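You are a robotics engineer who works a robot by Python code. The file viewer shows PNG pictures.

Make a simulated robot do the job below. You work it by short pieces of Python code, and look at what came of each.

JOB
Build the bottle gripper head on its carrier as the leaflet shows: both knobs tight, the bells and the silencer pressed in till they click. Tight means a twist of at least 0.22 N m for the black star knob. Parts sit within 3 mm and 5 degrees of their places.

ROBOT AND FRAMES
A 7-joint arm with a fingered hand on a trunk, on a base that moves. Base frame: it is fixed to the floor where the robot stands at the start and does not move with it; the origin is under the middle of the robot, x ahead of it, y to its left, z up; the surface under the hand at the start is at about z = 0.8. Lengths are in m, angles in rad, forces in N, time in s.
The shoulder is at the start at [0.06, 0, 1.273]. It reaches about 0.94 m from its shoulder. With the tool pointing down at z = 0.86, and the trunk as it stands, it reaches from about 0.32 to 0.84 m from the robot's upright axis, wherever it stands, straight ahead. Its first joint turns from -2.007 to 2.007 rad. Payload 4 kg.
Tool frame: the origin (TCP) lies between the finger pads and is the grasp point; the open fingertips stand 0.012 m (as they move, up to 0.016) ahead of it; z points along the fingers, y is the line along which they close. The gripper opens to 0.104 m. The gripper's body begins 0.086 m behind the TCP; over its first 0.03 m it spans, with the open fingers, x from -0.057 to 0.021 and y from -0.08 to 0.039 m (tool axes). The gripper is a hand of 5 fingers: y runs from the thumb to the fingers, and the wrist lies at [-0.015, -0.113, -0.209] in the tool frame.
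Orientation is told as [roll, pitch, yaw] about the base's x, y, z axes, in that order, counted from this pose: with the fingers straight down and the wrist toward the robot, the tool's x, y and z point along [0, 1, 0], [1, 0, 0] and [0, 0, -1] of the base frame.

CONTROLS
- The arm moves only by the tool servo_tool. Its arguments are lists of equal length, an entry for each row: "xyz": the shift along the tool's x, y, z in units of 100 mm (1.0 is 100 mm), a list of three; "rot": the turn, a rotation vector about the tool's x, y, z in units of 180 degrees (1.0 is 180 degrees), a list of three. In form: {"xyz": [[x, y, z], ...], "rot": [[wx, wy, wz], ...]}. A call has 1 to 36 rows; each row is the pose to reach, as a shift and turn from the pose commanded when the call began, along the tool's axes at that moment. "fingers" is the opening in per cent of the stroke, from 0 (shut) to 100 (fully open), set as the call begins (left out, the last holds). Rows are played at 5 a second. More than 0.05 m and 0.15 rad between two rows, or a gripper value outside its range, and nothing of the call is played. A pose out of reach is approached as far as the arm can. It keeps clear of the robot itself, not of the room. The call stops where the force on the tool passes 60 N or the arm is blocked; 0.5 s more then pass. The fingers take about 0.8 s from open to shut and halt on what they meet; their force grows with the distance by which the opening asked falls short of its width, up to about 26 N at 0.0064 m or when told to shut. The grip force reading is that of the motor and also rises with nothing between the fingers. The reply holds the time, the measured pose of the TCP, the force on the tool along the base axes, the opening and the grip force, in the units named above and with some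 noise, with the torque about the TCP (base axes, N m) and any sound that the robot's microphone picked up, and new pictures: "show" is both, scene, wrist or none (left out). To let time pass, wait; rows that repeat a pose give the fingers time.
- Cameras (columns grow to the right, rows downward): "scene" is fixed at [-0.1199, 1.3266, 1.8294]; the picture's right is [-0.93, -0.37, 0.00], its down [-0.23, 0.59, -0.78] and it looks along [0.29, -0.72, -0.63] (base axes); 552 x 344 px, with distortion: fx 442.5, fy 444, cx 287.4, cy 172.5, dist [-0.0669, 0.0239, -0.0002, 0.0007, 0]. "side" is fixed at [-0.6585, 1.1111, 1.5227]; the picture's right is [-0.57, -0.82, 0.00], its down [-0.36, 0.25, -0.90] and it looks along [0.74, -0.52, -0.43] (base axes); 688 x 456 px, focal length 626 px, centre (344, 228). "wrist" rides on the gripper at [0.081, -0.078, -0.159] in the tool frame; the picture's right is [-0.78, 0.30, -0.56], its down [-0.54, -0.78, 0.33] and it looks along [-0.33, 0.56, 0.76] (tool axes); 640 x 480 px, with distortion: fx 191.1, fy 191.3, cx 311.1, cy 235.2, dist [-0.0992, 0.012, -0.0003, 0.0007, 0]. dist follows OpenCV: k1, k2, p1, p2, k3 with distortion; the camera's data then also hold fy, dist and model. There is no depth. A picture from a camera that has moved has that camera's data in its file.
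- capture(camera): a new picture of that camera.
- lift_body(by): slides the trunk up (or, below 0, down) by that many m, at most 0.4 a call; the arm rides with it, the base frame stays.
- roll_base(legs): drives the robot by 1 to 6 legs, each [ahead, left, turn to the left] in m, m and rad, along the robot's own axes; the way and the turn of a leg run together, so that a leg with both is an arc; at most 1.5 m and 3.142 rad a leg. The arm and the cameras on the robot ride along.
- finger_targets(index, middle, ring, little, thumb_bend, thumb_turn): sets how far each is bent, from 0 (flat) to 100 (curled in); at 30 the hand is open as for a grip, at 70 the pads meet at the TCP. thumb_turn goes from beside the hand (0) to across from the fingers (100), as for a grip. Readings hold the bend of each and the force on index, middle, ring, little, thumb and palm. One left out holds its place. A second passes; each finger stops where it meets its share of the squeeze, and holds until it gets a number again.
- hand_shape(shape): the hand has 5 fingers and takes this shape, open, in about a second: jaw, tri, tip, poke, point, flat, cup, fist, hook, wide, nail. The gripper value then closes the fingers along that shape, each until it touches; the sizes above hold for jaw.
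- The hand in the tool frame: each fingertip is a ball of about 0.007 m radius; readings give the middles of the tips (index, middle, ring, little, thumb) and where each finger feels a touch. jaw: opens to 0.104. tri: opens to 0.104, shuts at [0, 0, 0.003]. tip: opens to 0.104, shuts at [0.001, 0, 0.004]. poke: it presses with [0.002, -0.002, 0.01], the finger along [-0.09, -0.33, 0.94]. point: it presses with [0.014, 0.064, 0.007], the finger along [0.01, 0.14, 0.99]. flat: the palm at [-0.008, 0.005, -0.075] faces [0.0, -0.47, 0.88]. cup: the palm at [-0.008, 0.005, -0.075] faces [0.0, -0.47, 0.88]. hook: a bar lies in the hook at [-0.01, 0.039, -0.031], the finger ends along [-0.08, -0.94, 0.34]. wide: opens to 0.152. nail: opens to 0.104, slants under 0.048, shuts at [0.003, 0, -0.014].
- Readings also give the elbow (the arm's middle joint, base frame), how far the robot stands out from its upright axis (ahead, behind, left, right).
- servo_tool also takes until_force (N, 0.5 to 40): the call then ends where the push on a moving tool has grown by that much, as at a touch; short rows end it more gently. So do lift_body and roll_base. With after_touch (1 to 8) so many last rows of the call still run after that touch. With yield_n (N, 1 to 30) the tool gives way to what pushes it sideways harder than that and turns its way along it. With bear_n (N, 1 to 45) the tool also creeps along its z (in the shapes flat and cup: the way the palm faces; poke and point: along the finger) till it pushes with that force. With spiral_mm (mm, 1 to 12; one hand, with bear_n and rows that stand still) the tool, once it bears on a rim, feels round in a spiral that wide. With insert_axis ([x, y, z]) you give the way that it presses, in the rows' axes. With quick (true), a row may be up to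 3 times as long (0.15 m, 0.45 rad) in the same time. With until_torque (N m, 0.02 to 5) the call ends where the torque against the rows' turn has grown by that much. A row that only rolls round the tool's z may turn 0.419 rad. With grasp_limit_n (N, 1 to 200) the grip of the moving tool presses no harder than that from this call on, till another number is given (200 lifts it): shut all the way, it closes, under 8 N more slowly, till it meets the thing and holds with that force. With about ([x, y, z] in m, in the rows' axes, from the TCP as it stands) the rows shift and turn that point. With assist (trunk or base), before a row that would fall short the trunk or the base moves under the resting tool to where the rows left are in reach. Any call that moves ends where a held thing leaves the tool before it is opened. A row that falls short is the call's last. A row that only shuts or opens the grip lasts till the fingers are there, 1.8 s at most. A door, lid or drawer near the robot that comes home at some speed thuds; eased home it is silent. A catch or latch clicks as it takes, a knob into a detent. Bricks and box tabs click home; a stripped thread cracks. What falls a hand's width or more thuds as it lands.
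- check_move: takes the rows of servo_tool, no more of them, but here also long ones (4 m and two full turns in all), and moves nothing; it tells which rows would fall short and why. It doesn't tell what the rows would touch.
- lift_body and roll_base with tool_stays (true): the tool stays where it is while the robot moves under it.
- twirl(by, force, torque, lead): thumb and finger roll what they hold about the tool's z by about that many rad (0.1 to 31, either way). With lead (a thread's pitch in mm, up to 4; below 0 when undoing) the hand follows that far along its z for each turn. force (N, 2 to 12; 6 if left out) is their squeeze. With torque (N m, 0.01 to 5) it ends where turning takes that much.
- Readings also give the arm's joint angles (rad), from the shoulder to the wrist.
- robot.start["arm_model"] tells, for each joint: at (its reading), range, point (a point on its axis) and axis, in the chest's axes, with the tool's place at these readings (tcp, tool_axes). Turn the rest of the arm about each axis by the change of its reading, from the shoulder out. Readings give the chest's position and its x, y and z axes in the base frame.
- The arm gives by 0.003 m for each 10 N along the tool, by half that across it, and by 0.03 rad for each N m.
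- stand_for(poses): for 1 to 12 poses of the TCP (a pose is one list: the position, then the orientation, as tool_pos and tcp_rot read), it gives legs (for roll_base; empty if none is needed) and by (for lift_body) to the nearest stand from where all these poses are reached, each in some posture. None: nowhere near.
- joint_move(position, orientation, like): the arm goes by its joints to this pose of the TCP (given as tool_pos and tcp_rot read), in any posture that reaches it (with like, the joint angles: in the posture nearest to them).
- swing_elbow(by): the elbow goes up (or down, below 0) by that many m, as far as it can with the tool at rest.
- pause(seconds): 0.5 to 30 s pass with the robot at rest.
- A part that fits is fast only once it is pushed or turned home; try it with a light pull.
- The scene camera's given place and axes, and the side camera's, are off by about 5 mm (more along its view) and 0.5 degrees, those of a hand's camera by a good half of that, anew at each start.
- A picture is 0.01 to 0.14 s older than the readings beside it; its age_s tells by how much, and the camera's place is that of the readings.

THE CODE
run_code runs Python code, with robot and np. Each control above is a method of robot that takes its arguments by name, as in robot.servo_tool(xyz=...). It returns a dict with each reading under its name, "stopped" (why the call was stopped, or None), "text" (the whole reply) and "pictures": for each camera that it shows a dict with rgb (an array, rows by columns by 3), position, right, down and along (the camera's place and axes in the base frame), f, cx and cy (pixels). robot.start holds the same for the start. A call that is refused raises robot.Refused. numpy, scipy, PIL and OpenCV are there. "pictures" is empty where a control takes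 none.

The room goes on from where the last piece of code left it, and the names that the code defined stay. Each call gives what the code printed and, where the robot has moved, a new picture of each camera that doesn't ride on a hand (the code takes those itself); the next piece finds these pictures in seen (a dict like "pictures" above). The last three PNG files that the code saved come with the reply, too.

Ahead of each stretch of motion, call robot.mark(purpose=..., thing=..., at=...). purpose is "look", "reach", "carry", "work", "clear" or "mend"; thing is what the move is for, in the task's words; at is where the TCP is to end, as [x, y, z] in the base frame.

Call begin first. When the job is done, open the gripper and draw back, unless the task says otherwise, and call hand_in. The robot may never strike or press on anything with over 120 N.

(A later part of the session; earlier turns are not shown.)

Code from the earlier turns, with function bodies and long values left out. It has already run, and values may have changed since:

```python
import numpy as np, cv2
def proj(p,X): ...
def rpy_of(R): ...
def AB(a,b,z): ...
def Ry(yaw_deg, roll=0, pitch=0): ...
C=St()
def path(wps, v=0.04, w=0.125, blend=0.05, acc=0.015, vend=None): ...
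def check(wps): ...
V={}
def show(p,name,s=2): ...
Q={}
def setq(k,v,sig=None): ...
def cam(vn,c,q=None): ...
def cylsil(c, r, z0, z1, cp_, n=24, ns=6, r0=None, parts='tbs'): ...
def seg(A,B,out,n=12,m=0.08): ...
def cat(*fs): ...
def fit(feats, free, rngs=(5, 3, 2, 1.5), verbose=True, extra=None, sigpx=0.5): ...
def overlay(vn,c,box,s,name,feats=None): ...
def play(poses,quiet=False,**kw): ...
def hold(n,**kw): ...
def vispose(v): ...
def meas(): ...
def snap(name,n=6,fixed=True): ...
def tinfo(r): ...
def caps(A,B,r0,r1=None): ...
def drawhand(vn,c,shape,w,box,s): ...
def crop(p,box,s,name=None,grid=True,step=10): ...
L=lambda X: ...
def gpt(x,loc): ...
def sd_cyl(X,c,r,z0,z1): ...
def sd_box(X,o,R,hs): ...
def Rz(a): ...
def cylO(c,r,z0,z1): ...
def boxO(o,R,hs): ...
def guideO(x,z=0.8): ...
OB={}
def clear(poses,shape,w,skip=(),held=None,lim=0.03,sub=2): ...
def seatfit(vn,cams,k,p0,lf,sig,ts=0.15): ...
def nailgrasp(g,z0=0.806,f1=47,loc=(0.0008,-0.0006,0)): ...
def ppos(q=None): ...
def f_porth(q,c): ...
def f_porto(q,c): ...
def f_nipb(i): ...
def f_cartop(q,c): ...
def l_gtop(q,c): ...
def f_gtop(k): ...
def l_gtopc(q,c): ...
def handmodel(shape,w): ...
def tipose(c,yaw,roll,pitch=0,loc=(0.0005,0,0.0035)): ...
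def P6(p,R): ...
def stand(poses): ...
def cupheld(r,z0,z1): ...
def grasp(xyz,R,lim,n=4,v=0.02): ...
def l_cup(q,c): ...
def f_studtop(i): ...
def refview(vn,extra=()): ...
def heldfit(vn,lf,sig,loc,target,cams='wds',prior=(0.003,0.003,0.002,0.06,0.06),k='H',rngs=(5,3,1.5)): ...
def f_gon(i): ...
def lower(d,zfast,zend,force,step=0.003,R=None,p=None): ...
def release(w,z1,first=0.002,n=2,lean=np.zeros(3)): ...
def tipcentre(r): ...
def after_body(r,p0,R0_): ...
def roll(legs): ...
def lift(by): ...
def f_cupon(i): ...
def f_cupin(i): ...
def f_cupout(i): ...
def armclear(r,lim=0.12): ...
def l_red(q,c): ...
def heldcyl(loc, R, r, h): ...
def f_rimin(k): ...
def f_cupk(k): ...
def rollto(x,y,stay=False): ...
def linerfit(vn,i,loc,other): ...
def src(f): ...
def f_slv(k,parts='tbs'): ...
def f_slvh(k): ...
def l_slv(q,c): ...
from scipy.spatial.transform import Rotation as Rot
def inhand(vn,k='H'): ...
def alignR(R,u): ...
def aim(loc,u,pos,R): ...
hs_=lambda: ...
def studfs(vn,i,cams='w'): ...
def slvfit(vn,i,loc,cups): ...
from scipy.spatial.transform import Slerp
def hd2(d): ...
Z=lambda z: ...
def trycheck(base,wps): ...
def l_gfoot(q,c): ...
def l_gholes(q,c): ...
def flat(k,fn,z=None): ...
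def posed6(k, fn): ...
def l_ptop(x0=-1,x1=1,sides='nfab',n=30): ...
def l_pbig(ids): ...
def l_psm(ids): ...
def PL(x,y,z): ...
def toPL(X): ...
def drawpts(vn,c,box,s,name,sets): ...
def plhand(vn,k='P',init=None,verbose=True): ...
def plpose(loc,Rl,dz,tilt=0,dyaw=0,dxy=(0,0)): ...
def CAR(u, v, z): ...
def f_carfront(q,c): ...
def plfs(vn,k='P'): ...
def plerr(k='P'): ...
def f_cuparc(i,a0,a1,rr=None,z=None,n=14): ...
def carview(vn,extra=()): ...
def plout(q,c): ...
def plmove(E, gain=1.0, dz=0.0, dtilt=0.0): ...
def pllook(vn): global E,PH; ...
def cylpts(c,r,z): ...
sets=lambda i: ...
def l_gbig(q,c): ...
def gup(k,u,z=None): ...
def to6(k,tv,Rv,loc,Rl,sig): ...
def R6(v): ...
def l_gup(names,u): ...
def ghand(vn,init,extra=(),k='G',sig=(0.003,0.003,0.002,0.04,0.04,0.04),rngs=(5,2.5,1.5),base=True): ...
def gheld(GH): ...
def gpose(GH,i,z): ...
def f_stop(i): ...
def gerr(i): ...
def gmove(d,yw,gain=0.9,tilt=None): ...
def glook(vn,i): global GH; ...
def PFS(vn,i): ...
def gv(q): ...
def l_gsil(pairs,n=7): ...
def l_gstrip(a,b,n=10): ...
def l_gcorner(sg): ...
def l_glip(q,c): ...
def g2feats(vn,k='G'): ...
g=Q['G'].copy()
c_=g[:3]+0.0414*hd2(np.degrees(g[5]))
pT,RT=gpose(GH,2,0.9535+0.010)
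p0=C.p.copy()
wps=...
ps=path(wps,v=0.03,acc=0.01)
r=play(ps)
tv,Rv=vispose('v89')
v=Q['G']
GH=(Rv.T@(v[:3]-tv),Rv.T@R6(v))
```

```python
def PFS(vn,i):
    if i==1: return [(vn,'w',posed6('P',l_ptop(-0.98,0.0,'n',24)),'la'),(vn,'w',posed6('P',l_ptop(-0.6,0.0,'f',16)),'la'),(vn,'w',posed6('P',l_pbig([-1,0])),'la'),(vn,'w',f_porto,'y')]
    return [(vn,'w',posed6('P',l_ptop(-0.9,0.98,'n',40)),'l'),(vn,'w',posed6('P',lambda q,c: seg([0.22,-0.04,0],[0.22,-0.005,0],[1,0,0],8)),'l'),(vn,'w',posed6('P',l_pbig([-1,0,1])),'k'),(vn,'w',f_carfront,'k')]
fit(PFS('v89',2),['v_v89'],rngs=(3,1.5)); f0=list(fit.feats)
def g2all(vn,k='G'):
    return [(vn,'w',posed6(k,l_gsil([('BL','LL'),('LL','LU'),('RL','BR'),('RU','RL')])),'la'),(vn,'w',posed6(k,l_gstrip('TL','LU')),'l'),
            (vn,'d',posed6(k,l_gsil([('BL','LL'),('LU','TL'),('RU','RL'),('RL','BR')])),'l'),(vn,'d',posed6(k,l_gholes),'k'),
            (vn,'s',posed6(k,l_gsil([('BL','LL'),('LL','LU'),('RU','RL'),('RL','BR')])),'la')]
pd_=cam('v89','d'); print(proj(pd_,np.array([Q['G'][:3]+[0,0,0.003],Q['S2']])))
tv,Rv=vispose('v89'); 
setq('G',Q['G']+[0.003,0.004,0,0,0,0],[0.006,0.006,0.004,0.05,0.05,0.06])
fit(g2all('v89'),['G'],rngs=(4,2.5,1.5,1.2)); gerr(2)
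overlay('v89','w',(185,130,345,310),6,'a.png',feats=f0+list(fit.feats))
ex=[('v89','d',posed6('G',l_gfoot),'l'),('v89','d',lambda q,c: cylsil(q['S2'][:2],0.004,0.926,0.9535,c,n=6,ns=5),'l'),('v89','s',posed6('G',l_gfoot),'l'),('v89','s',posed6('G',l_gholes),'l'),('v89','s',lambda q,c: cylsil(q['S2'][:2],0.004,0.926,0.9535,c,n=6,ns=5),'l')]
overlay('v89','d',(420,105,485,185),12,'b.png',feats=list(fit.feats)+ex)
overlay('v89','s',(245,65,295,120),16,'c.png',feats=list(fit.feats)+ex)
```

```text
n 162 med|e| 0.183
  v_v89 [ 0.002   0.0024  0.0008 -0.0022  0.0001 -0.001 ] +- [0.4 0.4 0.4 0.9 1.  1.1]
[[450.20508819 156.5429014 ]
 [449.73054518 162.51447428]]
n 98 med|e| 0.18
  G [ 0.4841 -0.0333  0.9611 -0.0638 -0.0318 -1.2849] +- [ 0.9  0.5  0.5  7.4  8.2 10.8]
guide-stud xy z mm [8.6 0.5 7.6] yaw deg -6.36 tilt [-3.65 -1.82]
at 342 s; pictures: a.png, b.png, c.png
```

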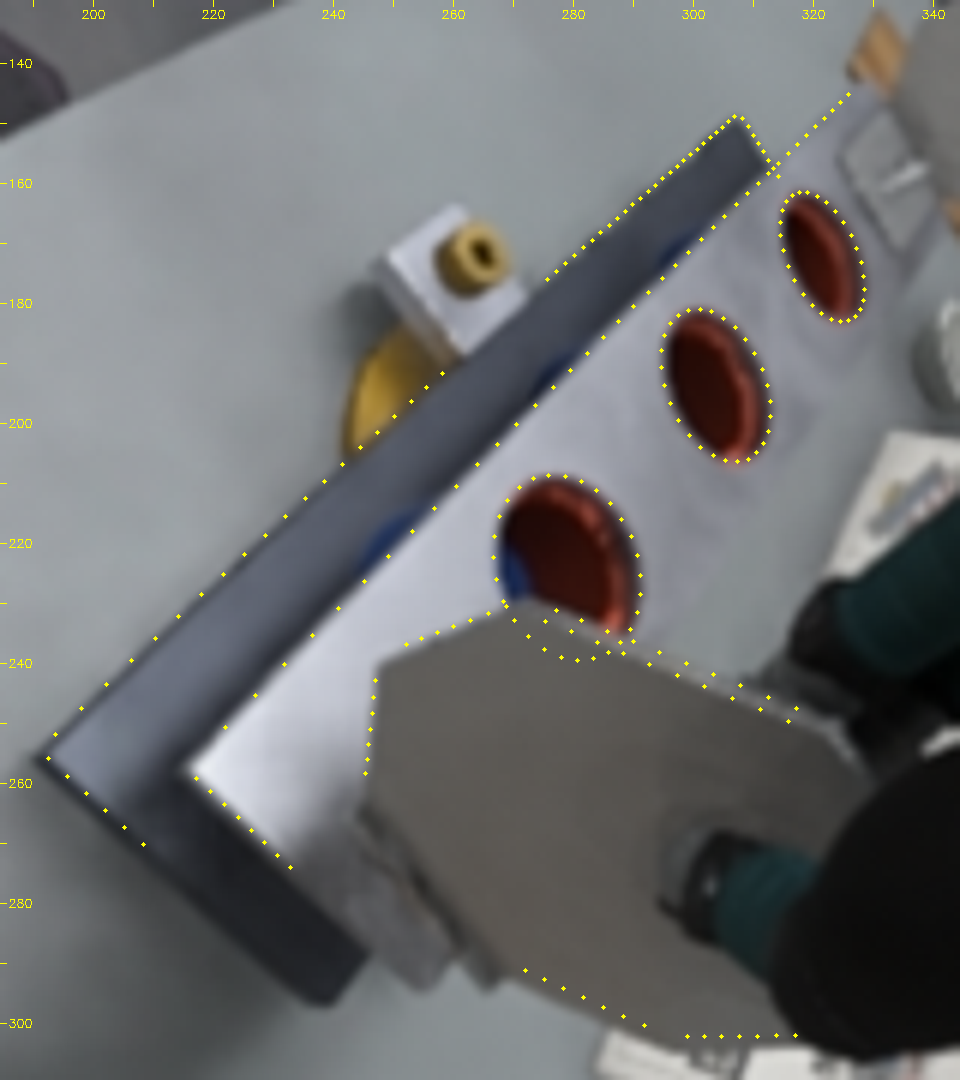

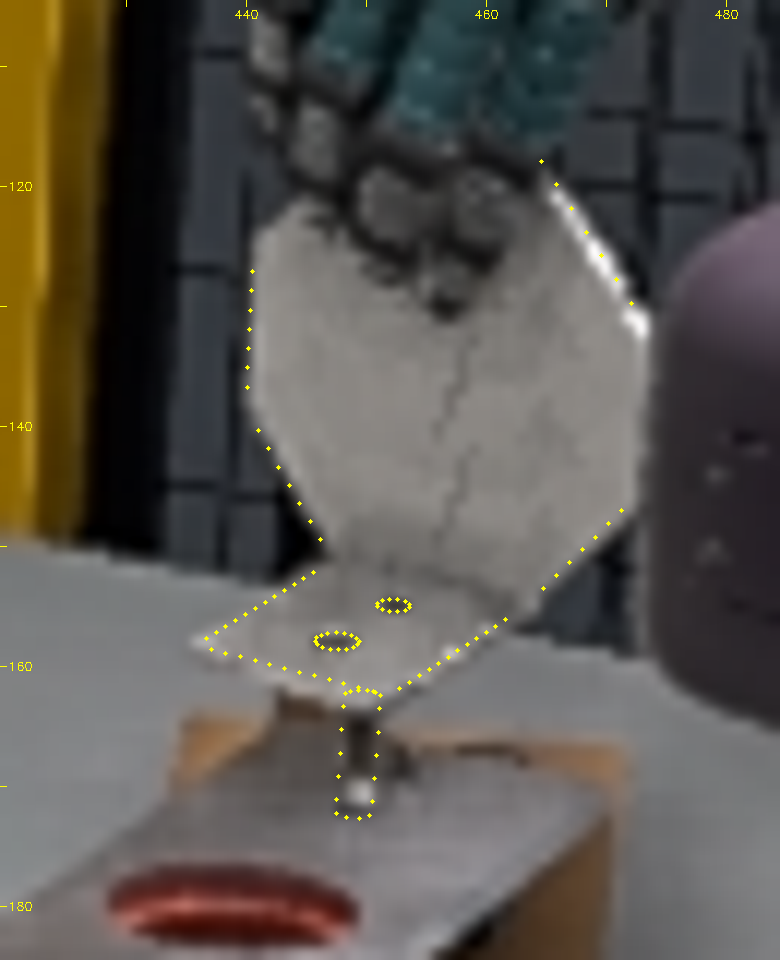

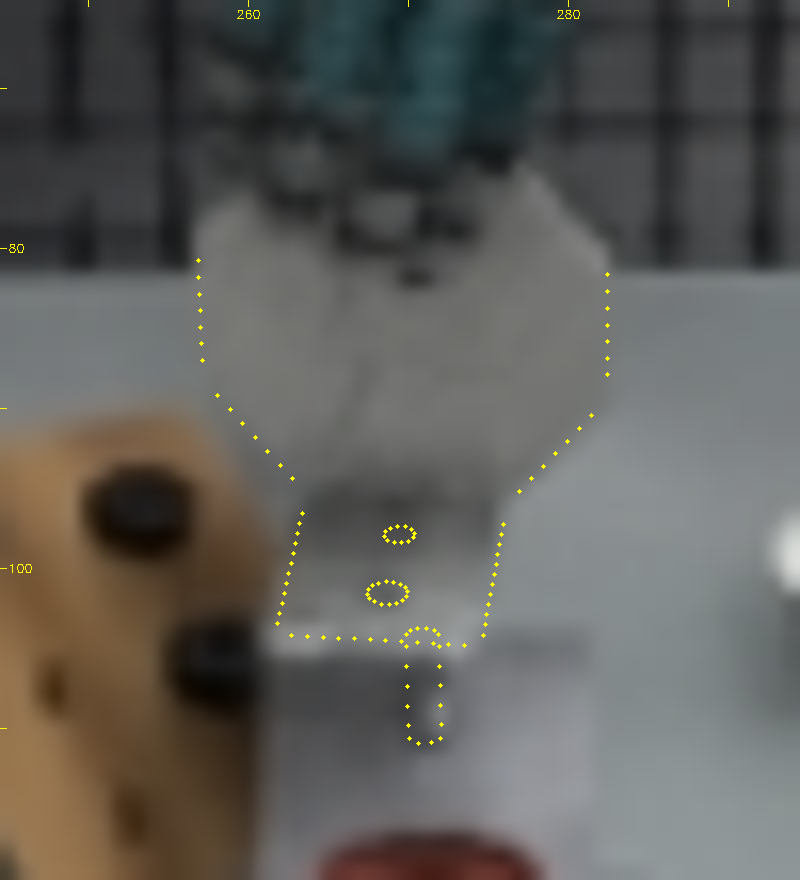

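```python
def l_gfootsil(q,c):
    u0,hw,rb,rs_,pit,th=q['gf']; o=[]
    for A,B,n in (([-u0,-hw],[-u0,hw],[-1,0]),([-u0,-hw],[0.036,-hw],[0,-1]),([-u0,hw],[0.036,hw],[0,1])):
        z=0 if (c[:2]-np.array(A))@np.array(n)>0 else th
        o.append(seg([*A,z],[*B,z],[*n,0],8,0.1))
    return cat(*o)
def g2all(vn,k='G'):
    return [(vn,'w',posed6(k,l_gsil([('BL','LL'),('LL','LU'),('RL','BR'),('RU','RL')])),'la'),(vn,'w',posed6(k,l_gstrip('TL','LU')),'l'),
            (vn,'d',posed6(k,l_gsil([('BL','LL'),('LU','TL'),('RU','RL'),('RL','BR')])),'l'),(vn,'d',posed6(k,l_gholes),'k'),(vn,'d',posed6(k,l_gfootsil),'l'),
            (vn,'s',posed6(k,l_gsil([('BL','LL'),('LL','LU'),('RU','RL'),('RL','BR')])),'la'),(vn,'s',posed6(k,l_gfootsil),'la')]
def g2look(vn,new=True,rngs=(3,2,1.5,1.2)):
    global GH
    if new: snap(vn)
    fit(PFS(vn,2),['v_'+vn],rngs=(3,1.5),verbose=False); f0=list(fit.feats)
    tv,Rv=vispose(vn); to6('G',tv,Rv,*GH,[0.005,0.005,0.003,0.04,0.04,0.05])
    fit(g2all(vn),['G'],rngs=rngs); v=Q['G']; GH=(Rv.T@(v[:3]-tv),Rv.T@R6(v)); print('in tool',np.round(GH[0]*1000,1))
    ex=[(vn,c_,lambda q,c: cylsil(q['S2'][:2],0.004,0.926,0.9535,c,n=6,ns=5),'l') for c_ in 'ds']
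    overlay(vn,'w',(205,200,345,315),7,'a.png',feats=f0+list(fit.feats))
    overlay(vn,'d',(425,115,480,185),14,'b.png',feats=list(fit.feats)+ex)
    crop(cam(vn,'d'),(425,140,480,185),18,'c.png')
    return gerr(2)
tv,Rv=vispose('v89'); v=Q['G']; GH=(Rv.T@(v[:3]-tv),Rv.T@R6(v))
d,yw=g2look('v89',new=False)
```

```text
n 150 med|e| 0.198
  G [ 0.4876 -0.0343  0.9595 -0.0783 -0.0483 -1.3249] +- [0.3 0.3 0.3 4.8 6.1 4.5]
in tool [12.  33.3 86.5]
guide-stud xy z mm [12.2 -0.5  6. ] yaw deg -8.65 tilt [-4.49 -2.76]
at 342 s; pictures: a.png, b.png, c.png
```

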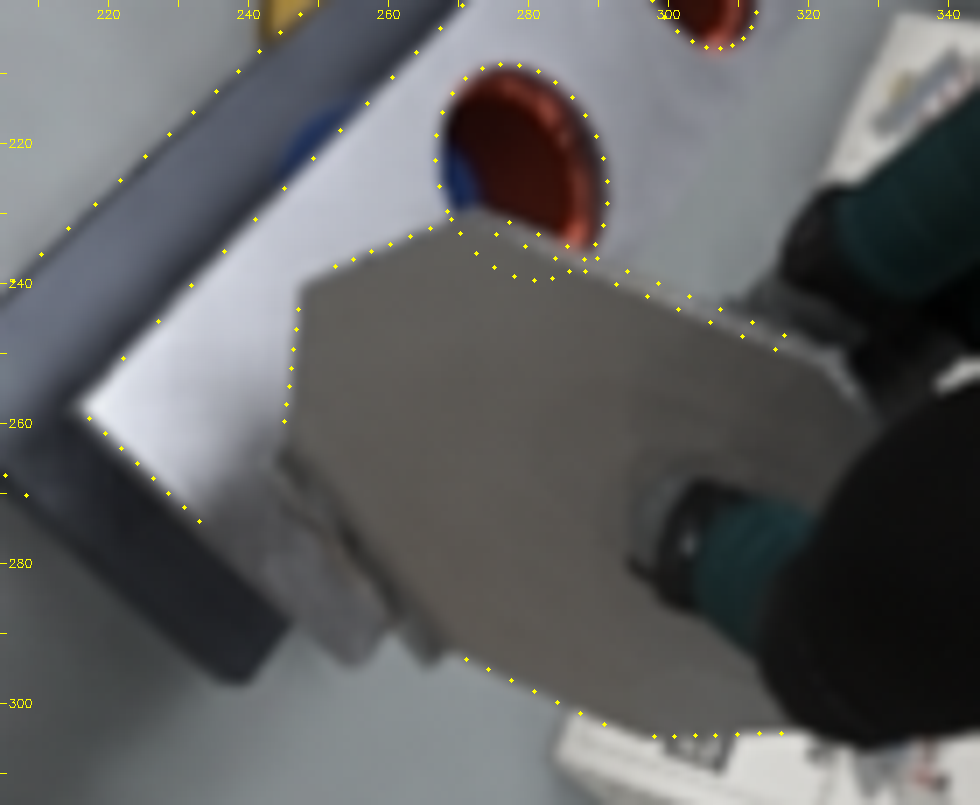

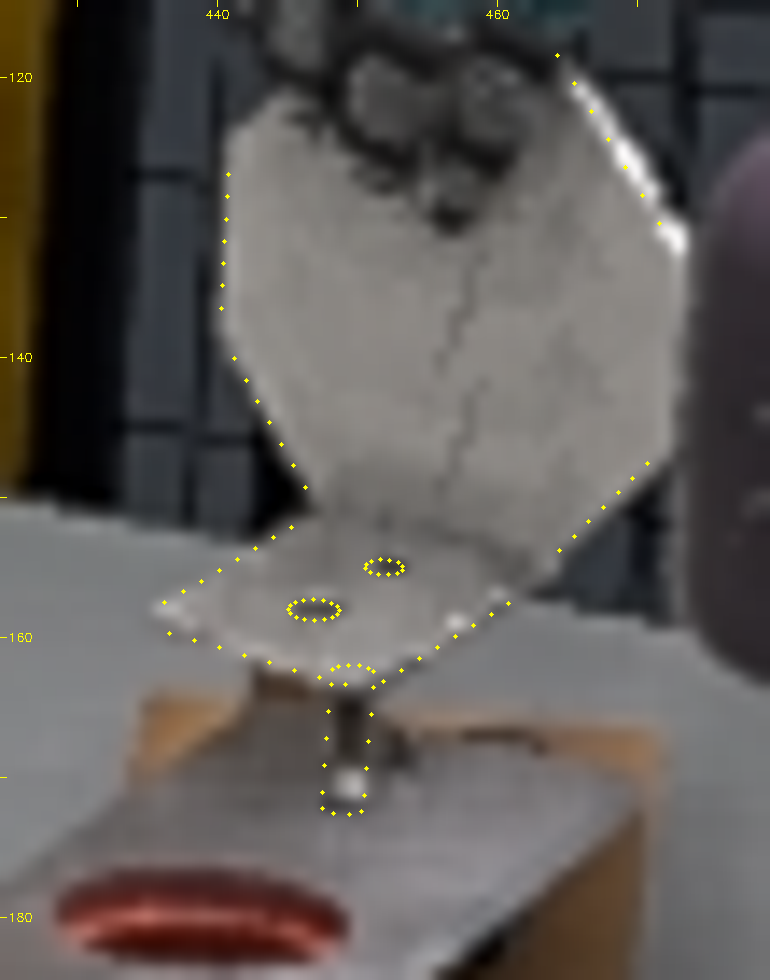

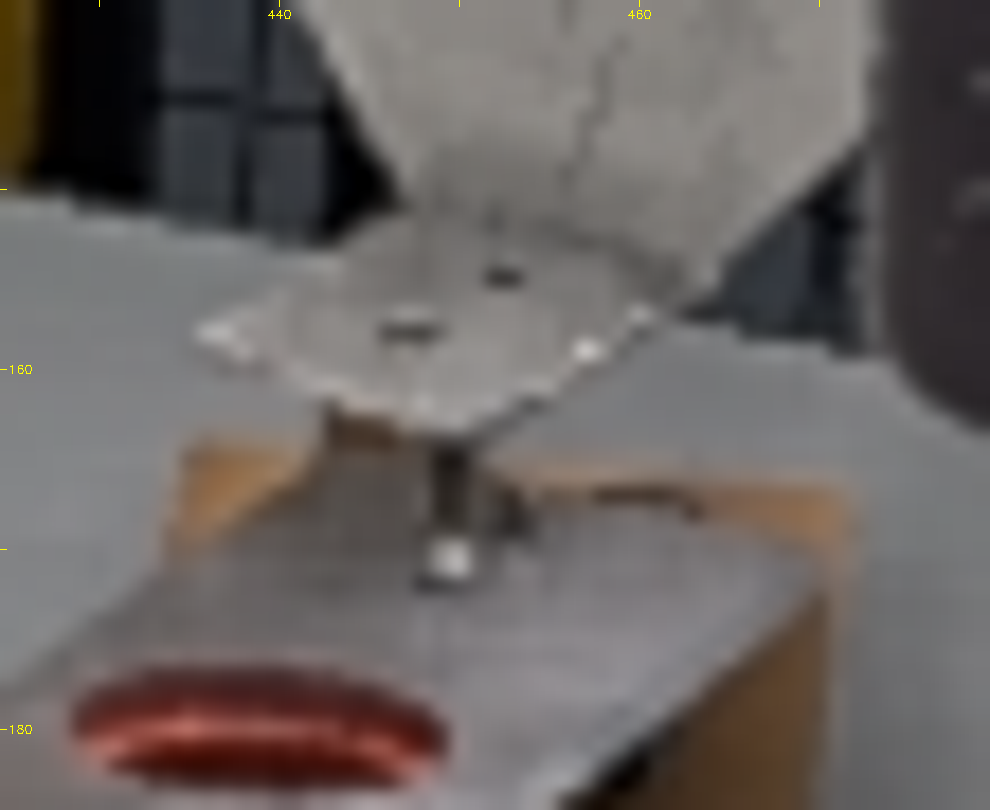

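```python
d,yw=g2look('v89',new=False,rngs=(2,1.5,1.2))
d=0.5*(d+np.array([0.0105,-0.0003,0.007]))
tl=Q['G'][3:5]*0.9
p1,R1=gmove(d,yw*0.95,gain=1.0,tilt=tl)
o=C.p+C.R@GH[0]; o1=p1+R1@GH[0]
sl=Slerp([0,1],Rot.from_matrix([C.R,R1]))
ps=[]
for s in (0.2,0.55,0.85,1.0):
    R_=sl(s).as_matrix(); ps.append((o+(o1-o)*s-R_@GH[0],R_))
print(check(ps+[(p1-[0,0,0.036],R1)]).split('\n')[0], np.degrees(rpy_of(R1)))
r=play(ps); tinfo(r)
d,yw=g2look('v90'); d,yw=g2look('v90',new=False,rngs=(2,1.5,1.2))
```

```text
n 150 med|e| 0.197
  G [ 0.4877 -0.0343  0.9595 -0.0784 -0.0489 -1.3252] +- [0.3 0.3 0.3 4.8 6.1 4.5]
in tool [11.9 33.3 86.6]
guide-stud xy z mm [12.2 -0.5  6. ] yaw deg -8.67 tilt [-4.49 -2.8 ]
every row is in reach [-15.74868429  -4.38981621 130.87715333]
t 342.9 pos [0.4911, -0.0715, 1.042] cam [0.4904, -0.0709, 1.0424] rot [-0.276, -0.079, 2.288] F [-0.2, -0.6, -3.0] T [-0.06, -0.01, 0.01] w 0.0001 gf 26.3 [16.1, 6.3, 2.7, 0.1, 25.1, 0.0]  
    ['touch: [[0.0071, 0.0032, 0.0027], [-0.0097, -0.0006, 0.0033], [-0.0258, -0.0047, -0.0005], -, [0.0003, -0.002, 0.0033]]']
  tip 0 [0.0064, 0.0069, 0.0039] touch-centre [ 0.7 -3.7 -1.2] 16.1
  tip 1 [-0.0111, 0.0031, 0.0039] touch-centre [ 1.4 -3.7 -0.6] 6.3
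  tip 4 [0.0004, -0.0059, 0.002] touch-centre [-0.1  3.9  1.3] 25.1
n 141 med|e| 0.164
  G [ 0.4756 -0.035   0.9568 -0.0261 -0.0081 -1.1651] +- [0.3 0.3 0.3 5.  5.9 4.9]
in tool [13.2 32.6 87.4]
guide-stud xy z mm [ 0.1 -1.2  3.3] yaw deg 0.5 tilt [-1.5  -0.46]
n 141 med|e| 0.166
  G [ 0.4755 -0.0351  0.9568 -0.0266 -0.0082 -1.1648] +- [0.3 0.3 0.3 5.  5.9 4.9]
in tool [13.2 32.5 87.4]
guide-stud xy z mm [ 0.1 -1.2  3.3] yaw deg 0.52 tilt [-1.52 -0.47]
at 343 s; pictures: scene, side, a.png, b.png, c.png
```

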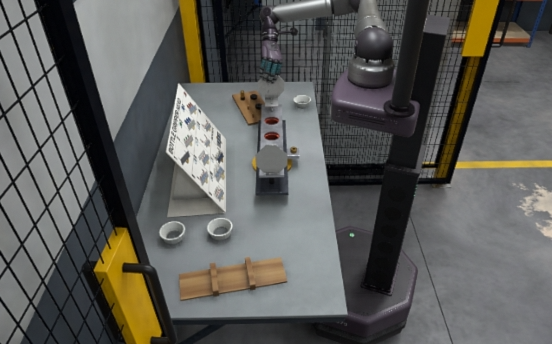

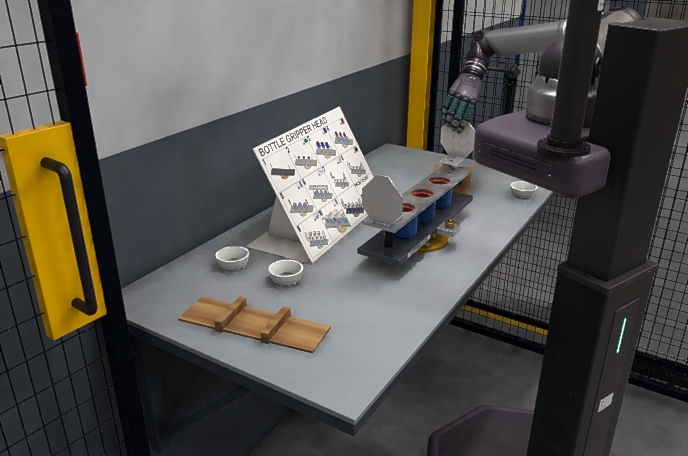

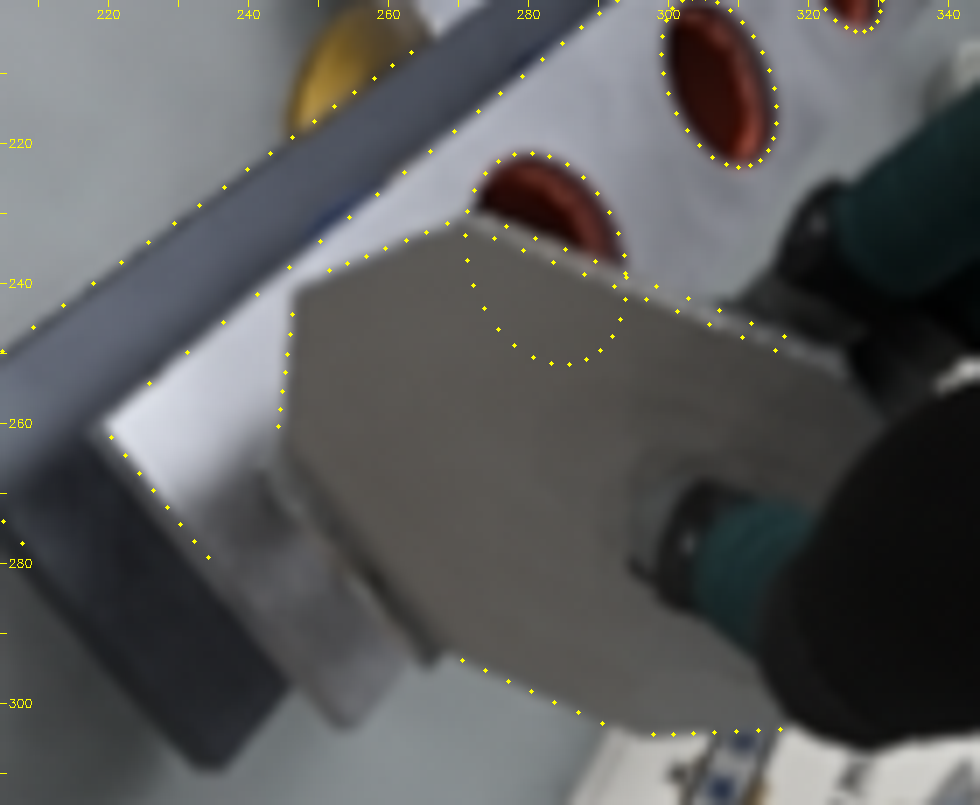

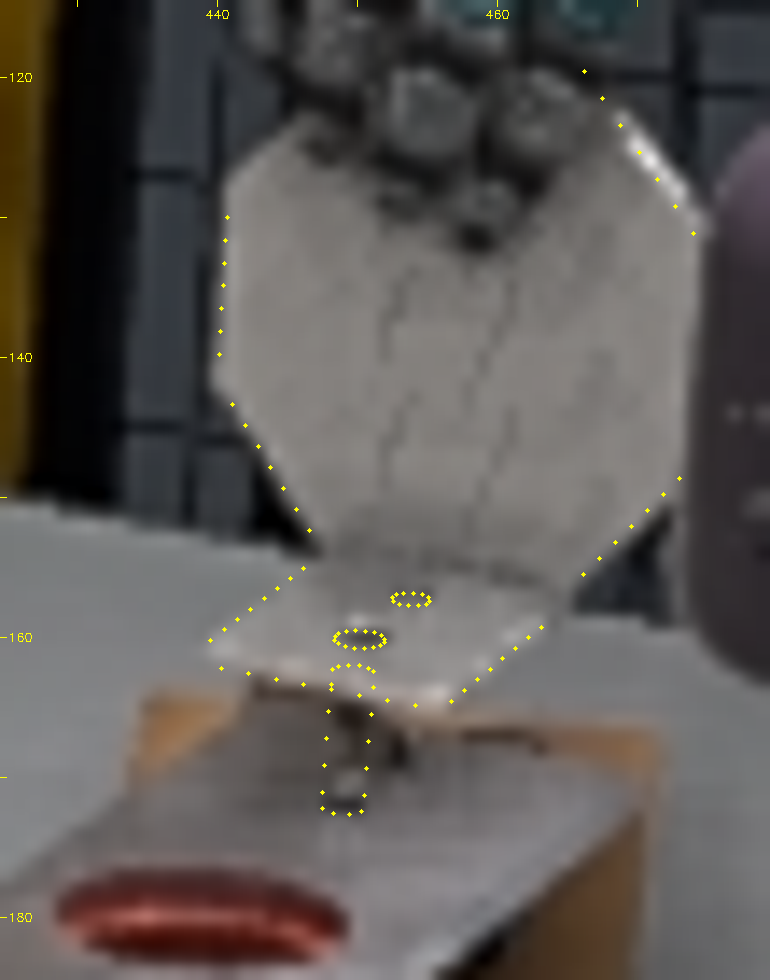

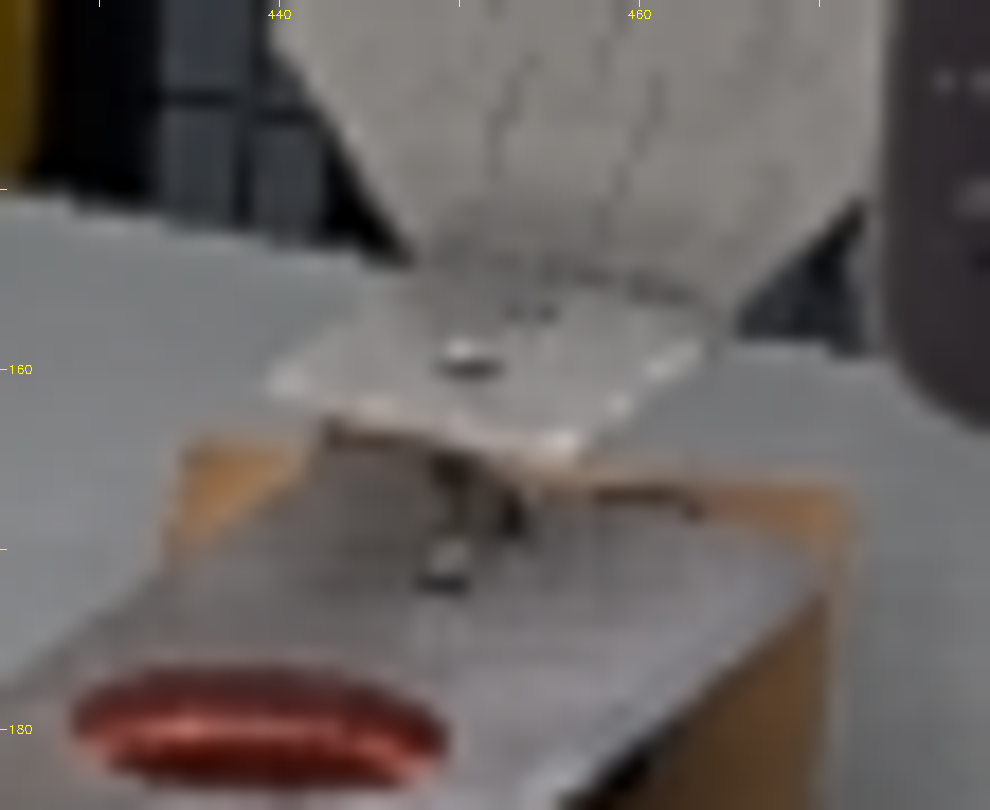

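```python
p1,R1=gmove(np.array([-0.0003,-0.0014,0]),0,gain=0.7)
r=play([(p1,R1)]+[(p1-[0,0,z],R1) for z in (0.0015,0.003,0.0045,0.006,0.008,0.010)],until_force=2.5)
d,yw=g2look('v91')
```

```text
t 344.8 pos [0.4952, -0.0711, 1.0363] cam [0.4942, -0.0711, 1.0369] rot [-0.276, -0.081, 2.288] F [0.0, 0.1, -2.4] T [0.02, 0.02, 0.01] w 0.0001 gf 26.2 [16.2, 6.4, 2.9, 0.0, 25.0, 0.0] STOP: stopped in row 7: the force on the tool changed by as much as was asked; the commanded pose now lies on the row's line, as far along as the tool got
    ['touch: [[0.0074, 0.0028, 0.0036], [-0.01, -0.0008, 0.003], [-0.0253, -0.0051, -0.0014], -, [-0.0001, -0.0026, 0.0034]]']
n 149 med|e| 0.217
  G [ 0.4768 -0.0336  0.9522 -0.0063  0.0099 -1.1459] +- [0.3 0.4 0.3 5.3 5.9 5.1]
in tool [13.8 34.5 86.5]
guide-stud xy z mm [ 1.4  0.3 -1.3] yaw deg 1.6 tilt [-0.36  0.57]
at 345 s; pictures: scene, side, a.png, b.png, c.png
```

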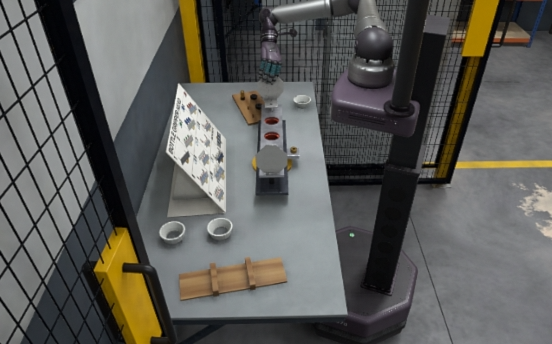

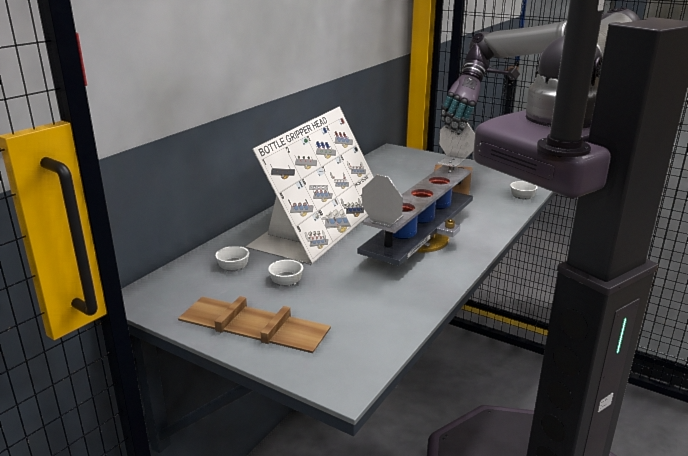

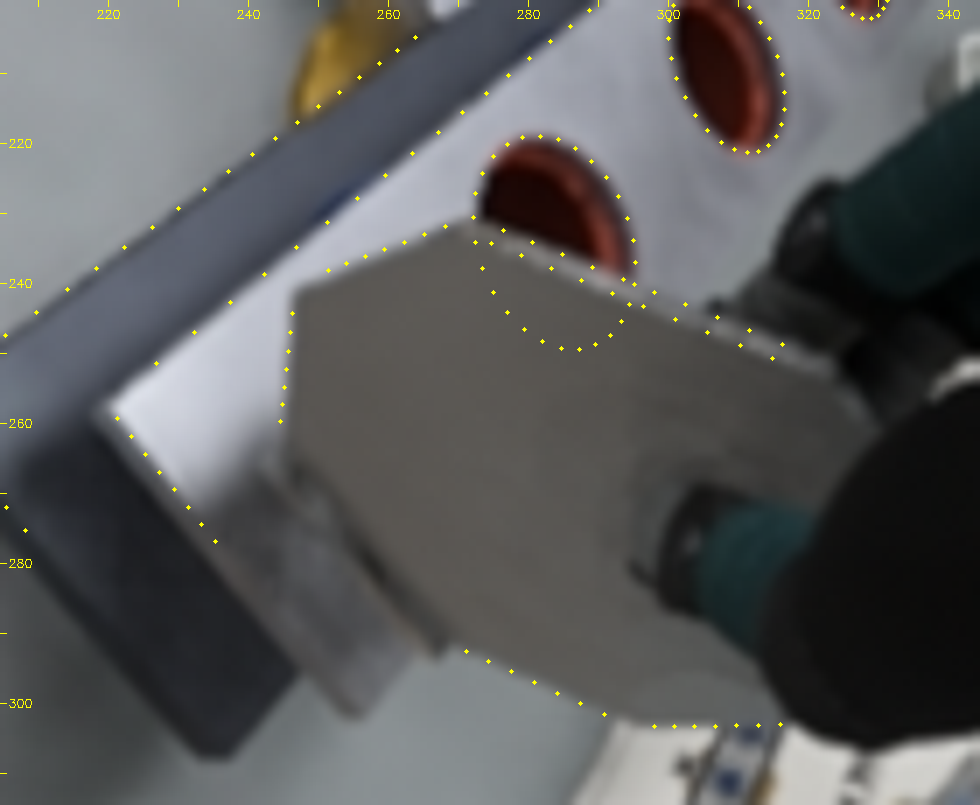

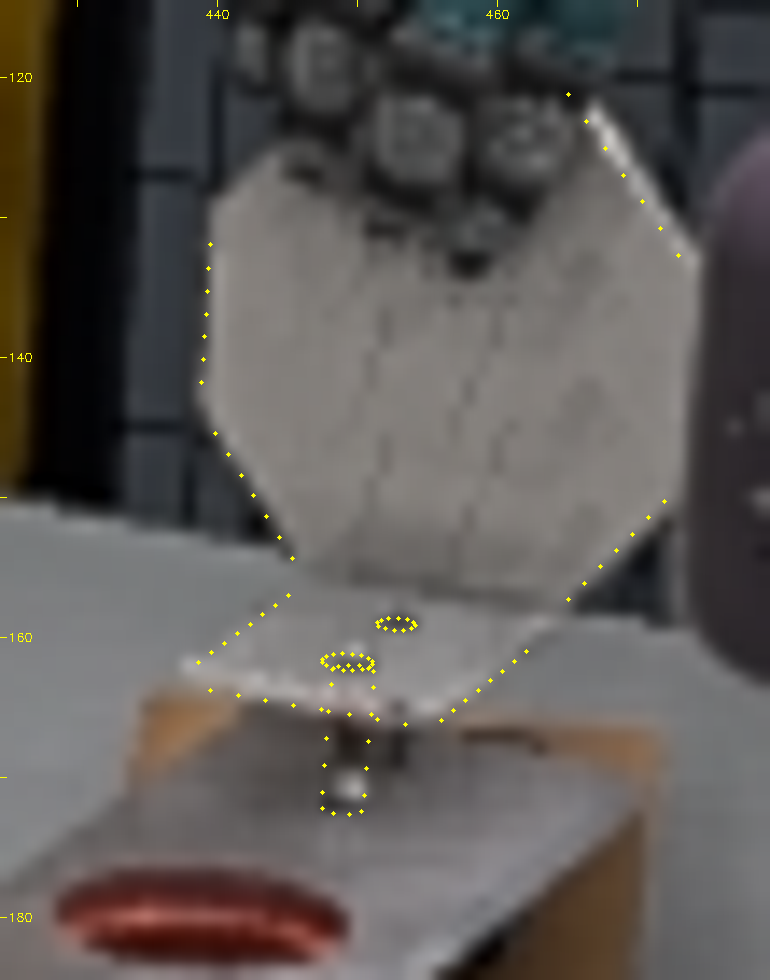

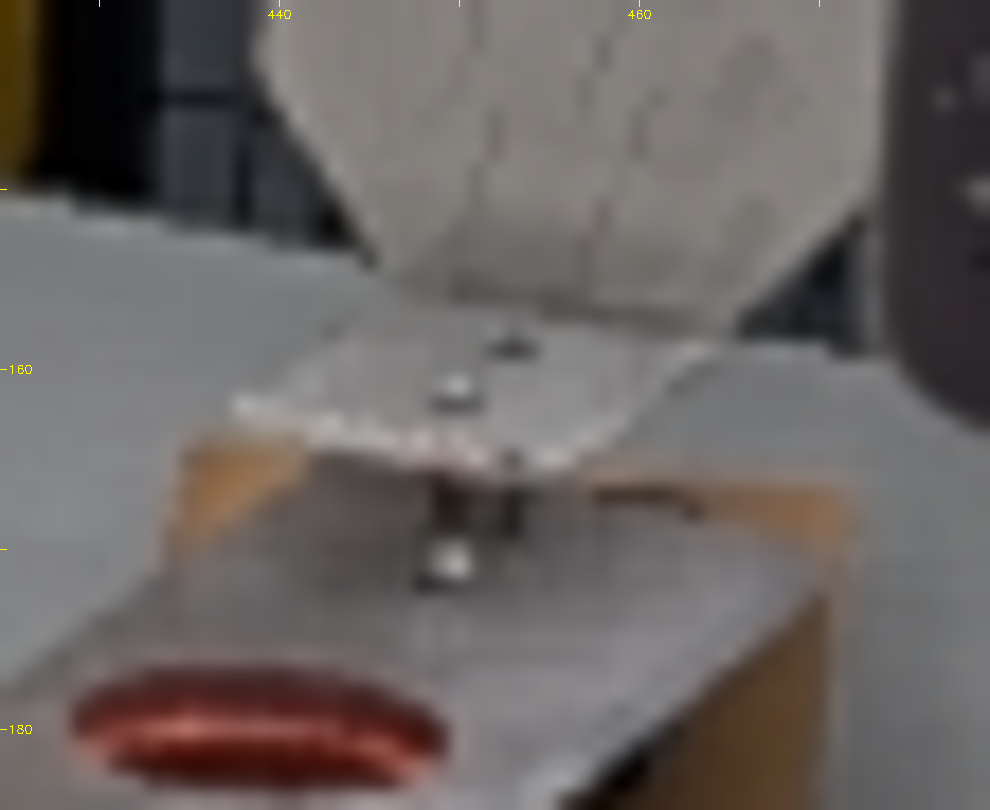

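```python
ex=[('v91','s',posed6('G',l_gholes),'l'),('v91','s',lambda q,c: cylsil(q['S2'][:2],0.004,0.926,0.9535,c,n=6,ns=5),'l'),('v91','s',posed6('P',l_ptop(0.3,1,'nf',10)),'l'),('v91','s',posed6('P',l_pbig([1])),'l')]
overlay('v91','s',(250,72,292,128),17,'a.png',feats=list(fit.feats)+ex)
crop(cam('v91','s'),(250,72,292,128),17,'b.png')
# wrist-only and fixed-only fits for comparison
G91=Q['G'].copy()
for nm_,sel in (('wrist','w'),('fixed','ds'),('w+s','ws'),('w+d','wd')):
    setq('G',G91,[0.005,0.005,0.001,0.03,0.03,0.05]); fit([f for f in g2all('v91') if f[1] in sel],['G'],rngs=(1.5,1.2),verbose=False); print(nm_,end=' '); gerr(2)
Q['G']=G91
```

```text
wrist guide-stud xy z mm [ 2.   0.5 -0.8] yaw deg 1.9 tilt [-0.03 -0.05]
fixed guide-stud xy z mm [ 0.7 -0.  -1.3] yaw deg 3.05 tilt [ 0.44 -0.83]
w+s guide-stud xy z mm [ 1.5  0.2 -0.8] yaw deg 1.88 tilt [-0.25  0.4 ]
w+d guide-stud xy z mm [ 1.5  0.4 -1.4] yaw deg 1.62 tilt [-0.34  0.44]
at 345 s; pictures: a.png, b.png
```

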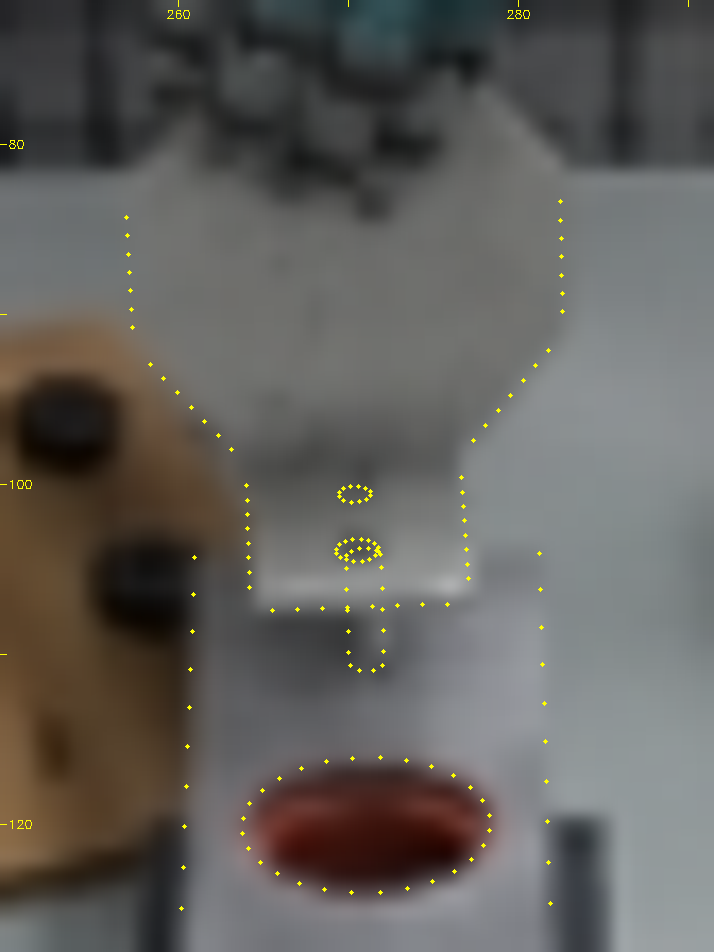

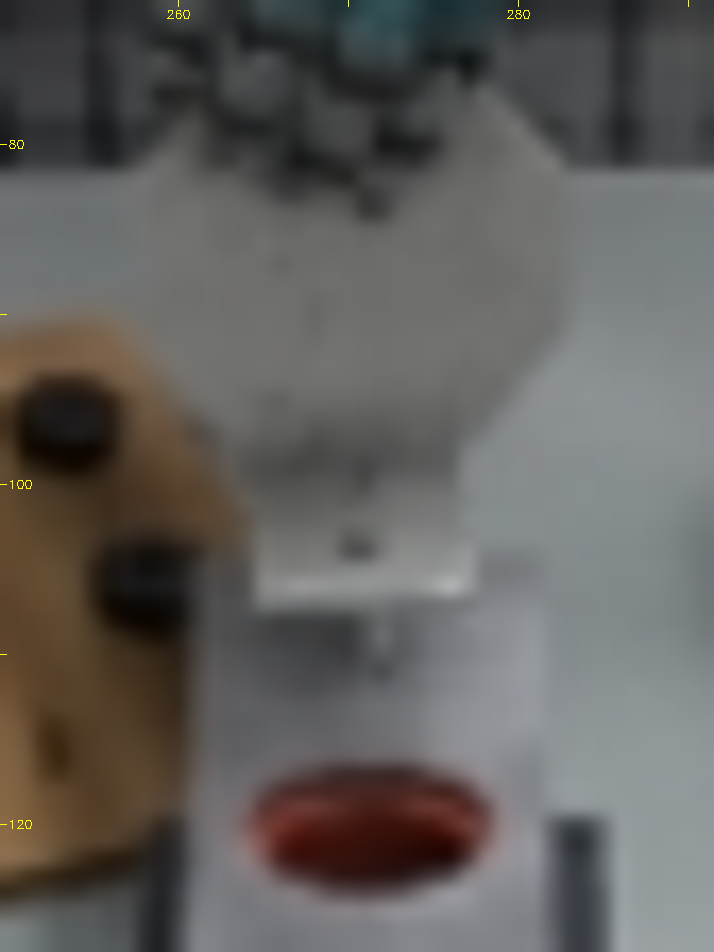

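```python
p1,R1=gmove(np.zeros(3),np.radians(1.2))
ps=[(p1+[-0.0006,-0.0001,0.0003],R1),(p1+[-0.0011,-0.0002,-0.0005],R1),(p1+[-0.0015,-0.0003,-0.0017],R1)]+[(p1+[-0.0015,-0.0003,-z],R1) for z in (0.003,0.005,0.008,0.012)]
r=play(ps,until_force=3)
d,yw=g2look('v92')
```

```text
t 346.6 pos [0.4913, -0.0705, 1.0239] cam [0.4902, -0.0715, 1.025] rot [-0.276, -0.083, 2.268] F [0.1, 0.6, -3.3] T [-0.01, -0.01, 0.0] w 0.0001 gf 25.7 [15.8, 6.2, 2.8, 0.0, 24.7, 0.0]  
    ['touch: [[0.0069, 0.0034, 0.0029], [-0.0096, -0.0008, 0.0028], [-0.0264, -0.0037, -0.0014], -, [0.0002, -0.0034, 0.003]]']
n 133 med|e| 0.232
  G [ 0.4747 -0.0345  0.9409 -0.0098 -0.0024 -1.1421] +- [0.3 0.4 0.3 5.4 5.9 4.8]
in tool [14.3 33.3 85.2]
guide-stud xy z mm [ -0.7  -0.7 -12.6] yaw deg 1.82 tilt [-0.56 -0.14]
at 347 s; pictures: scene, side, a.png, b.png, c.png
```

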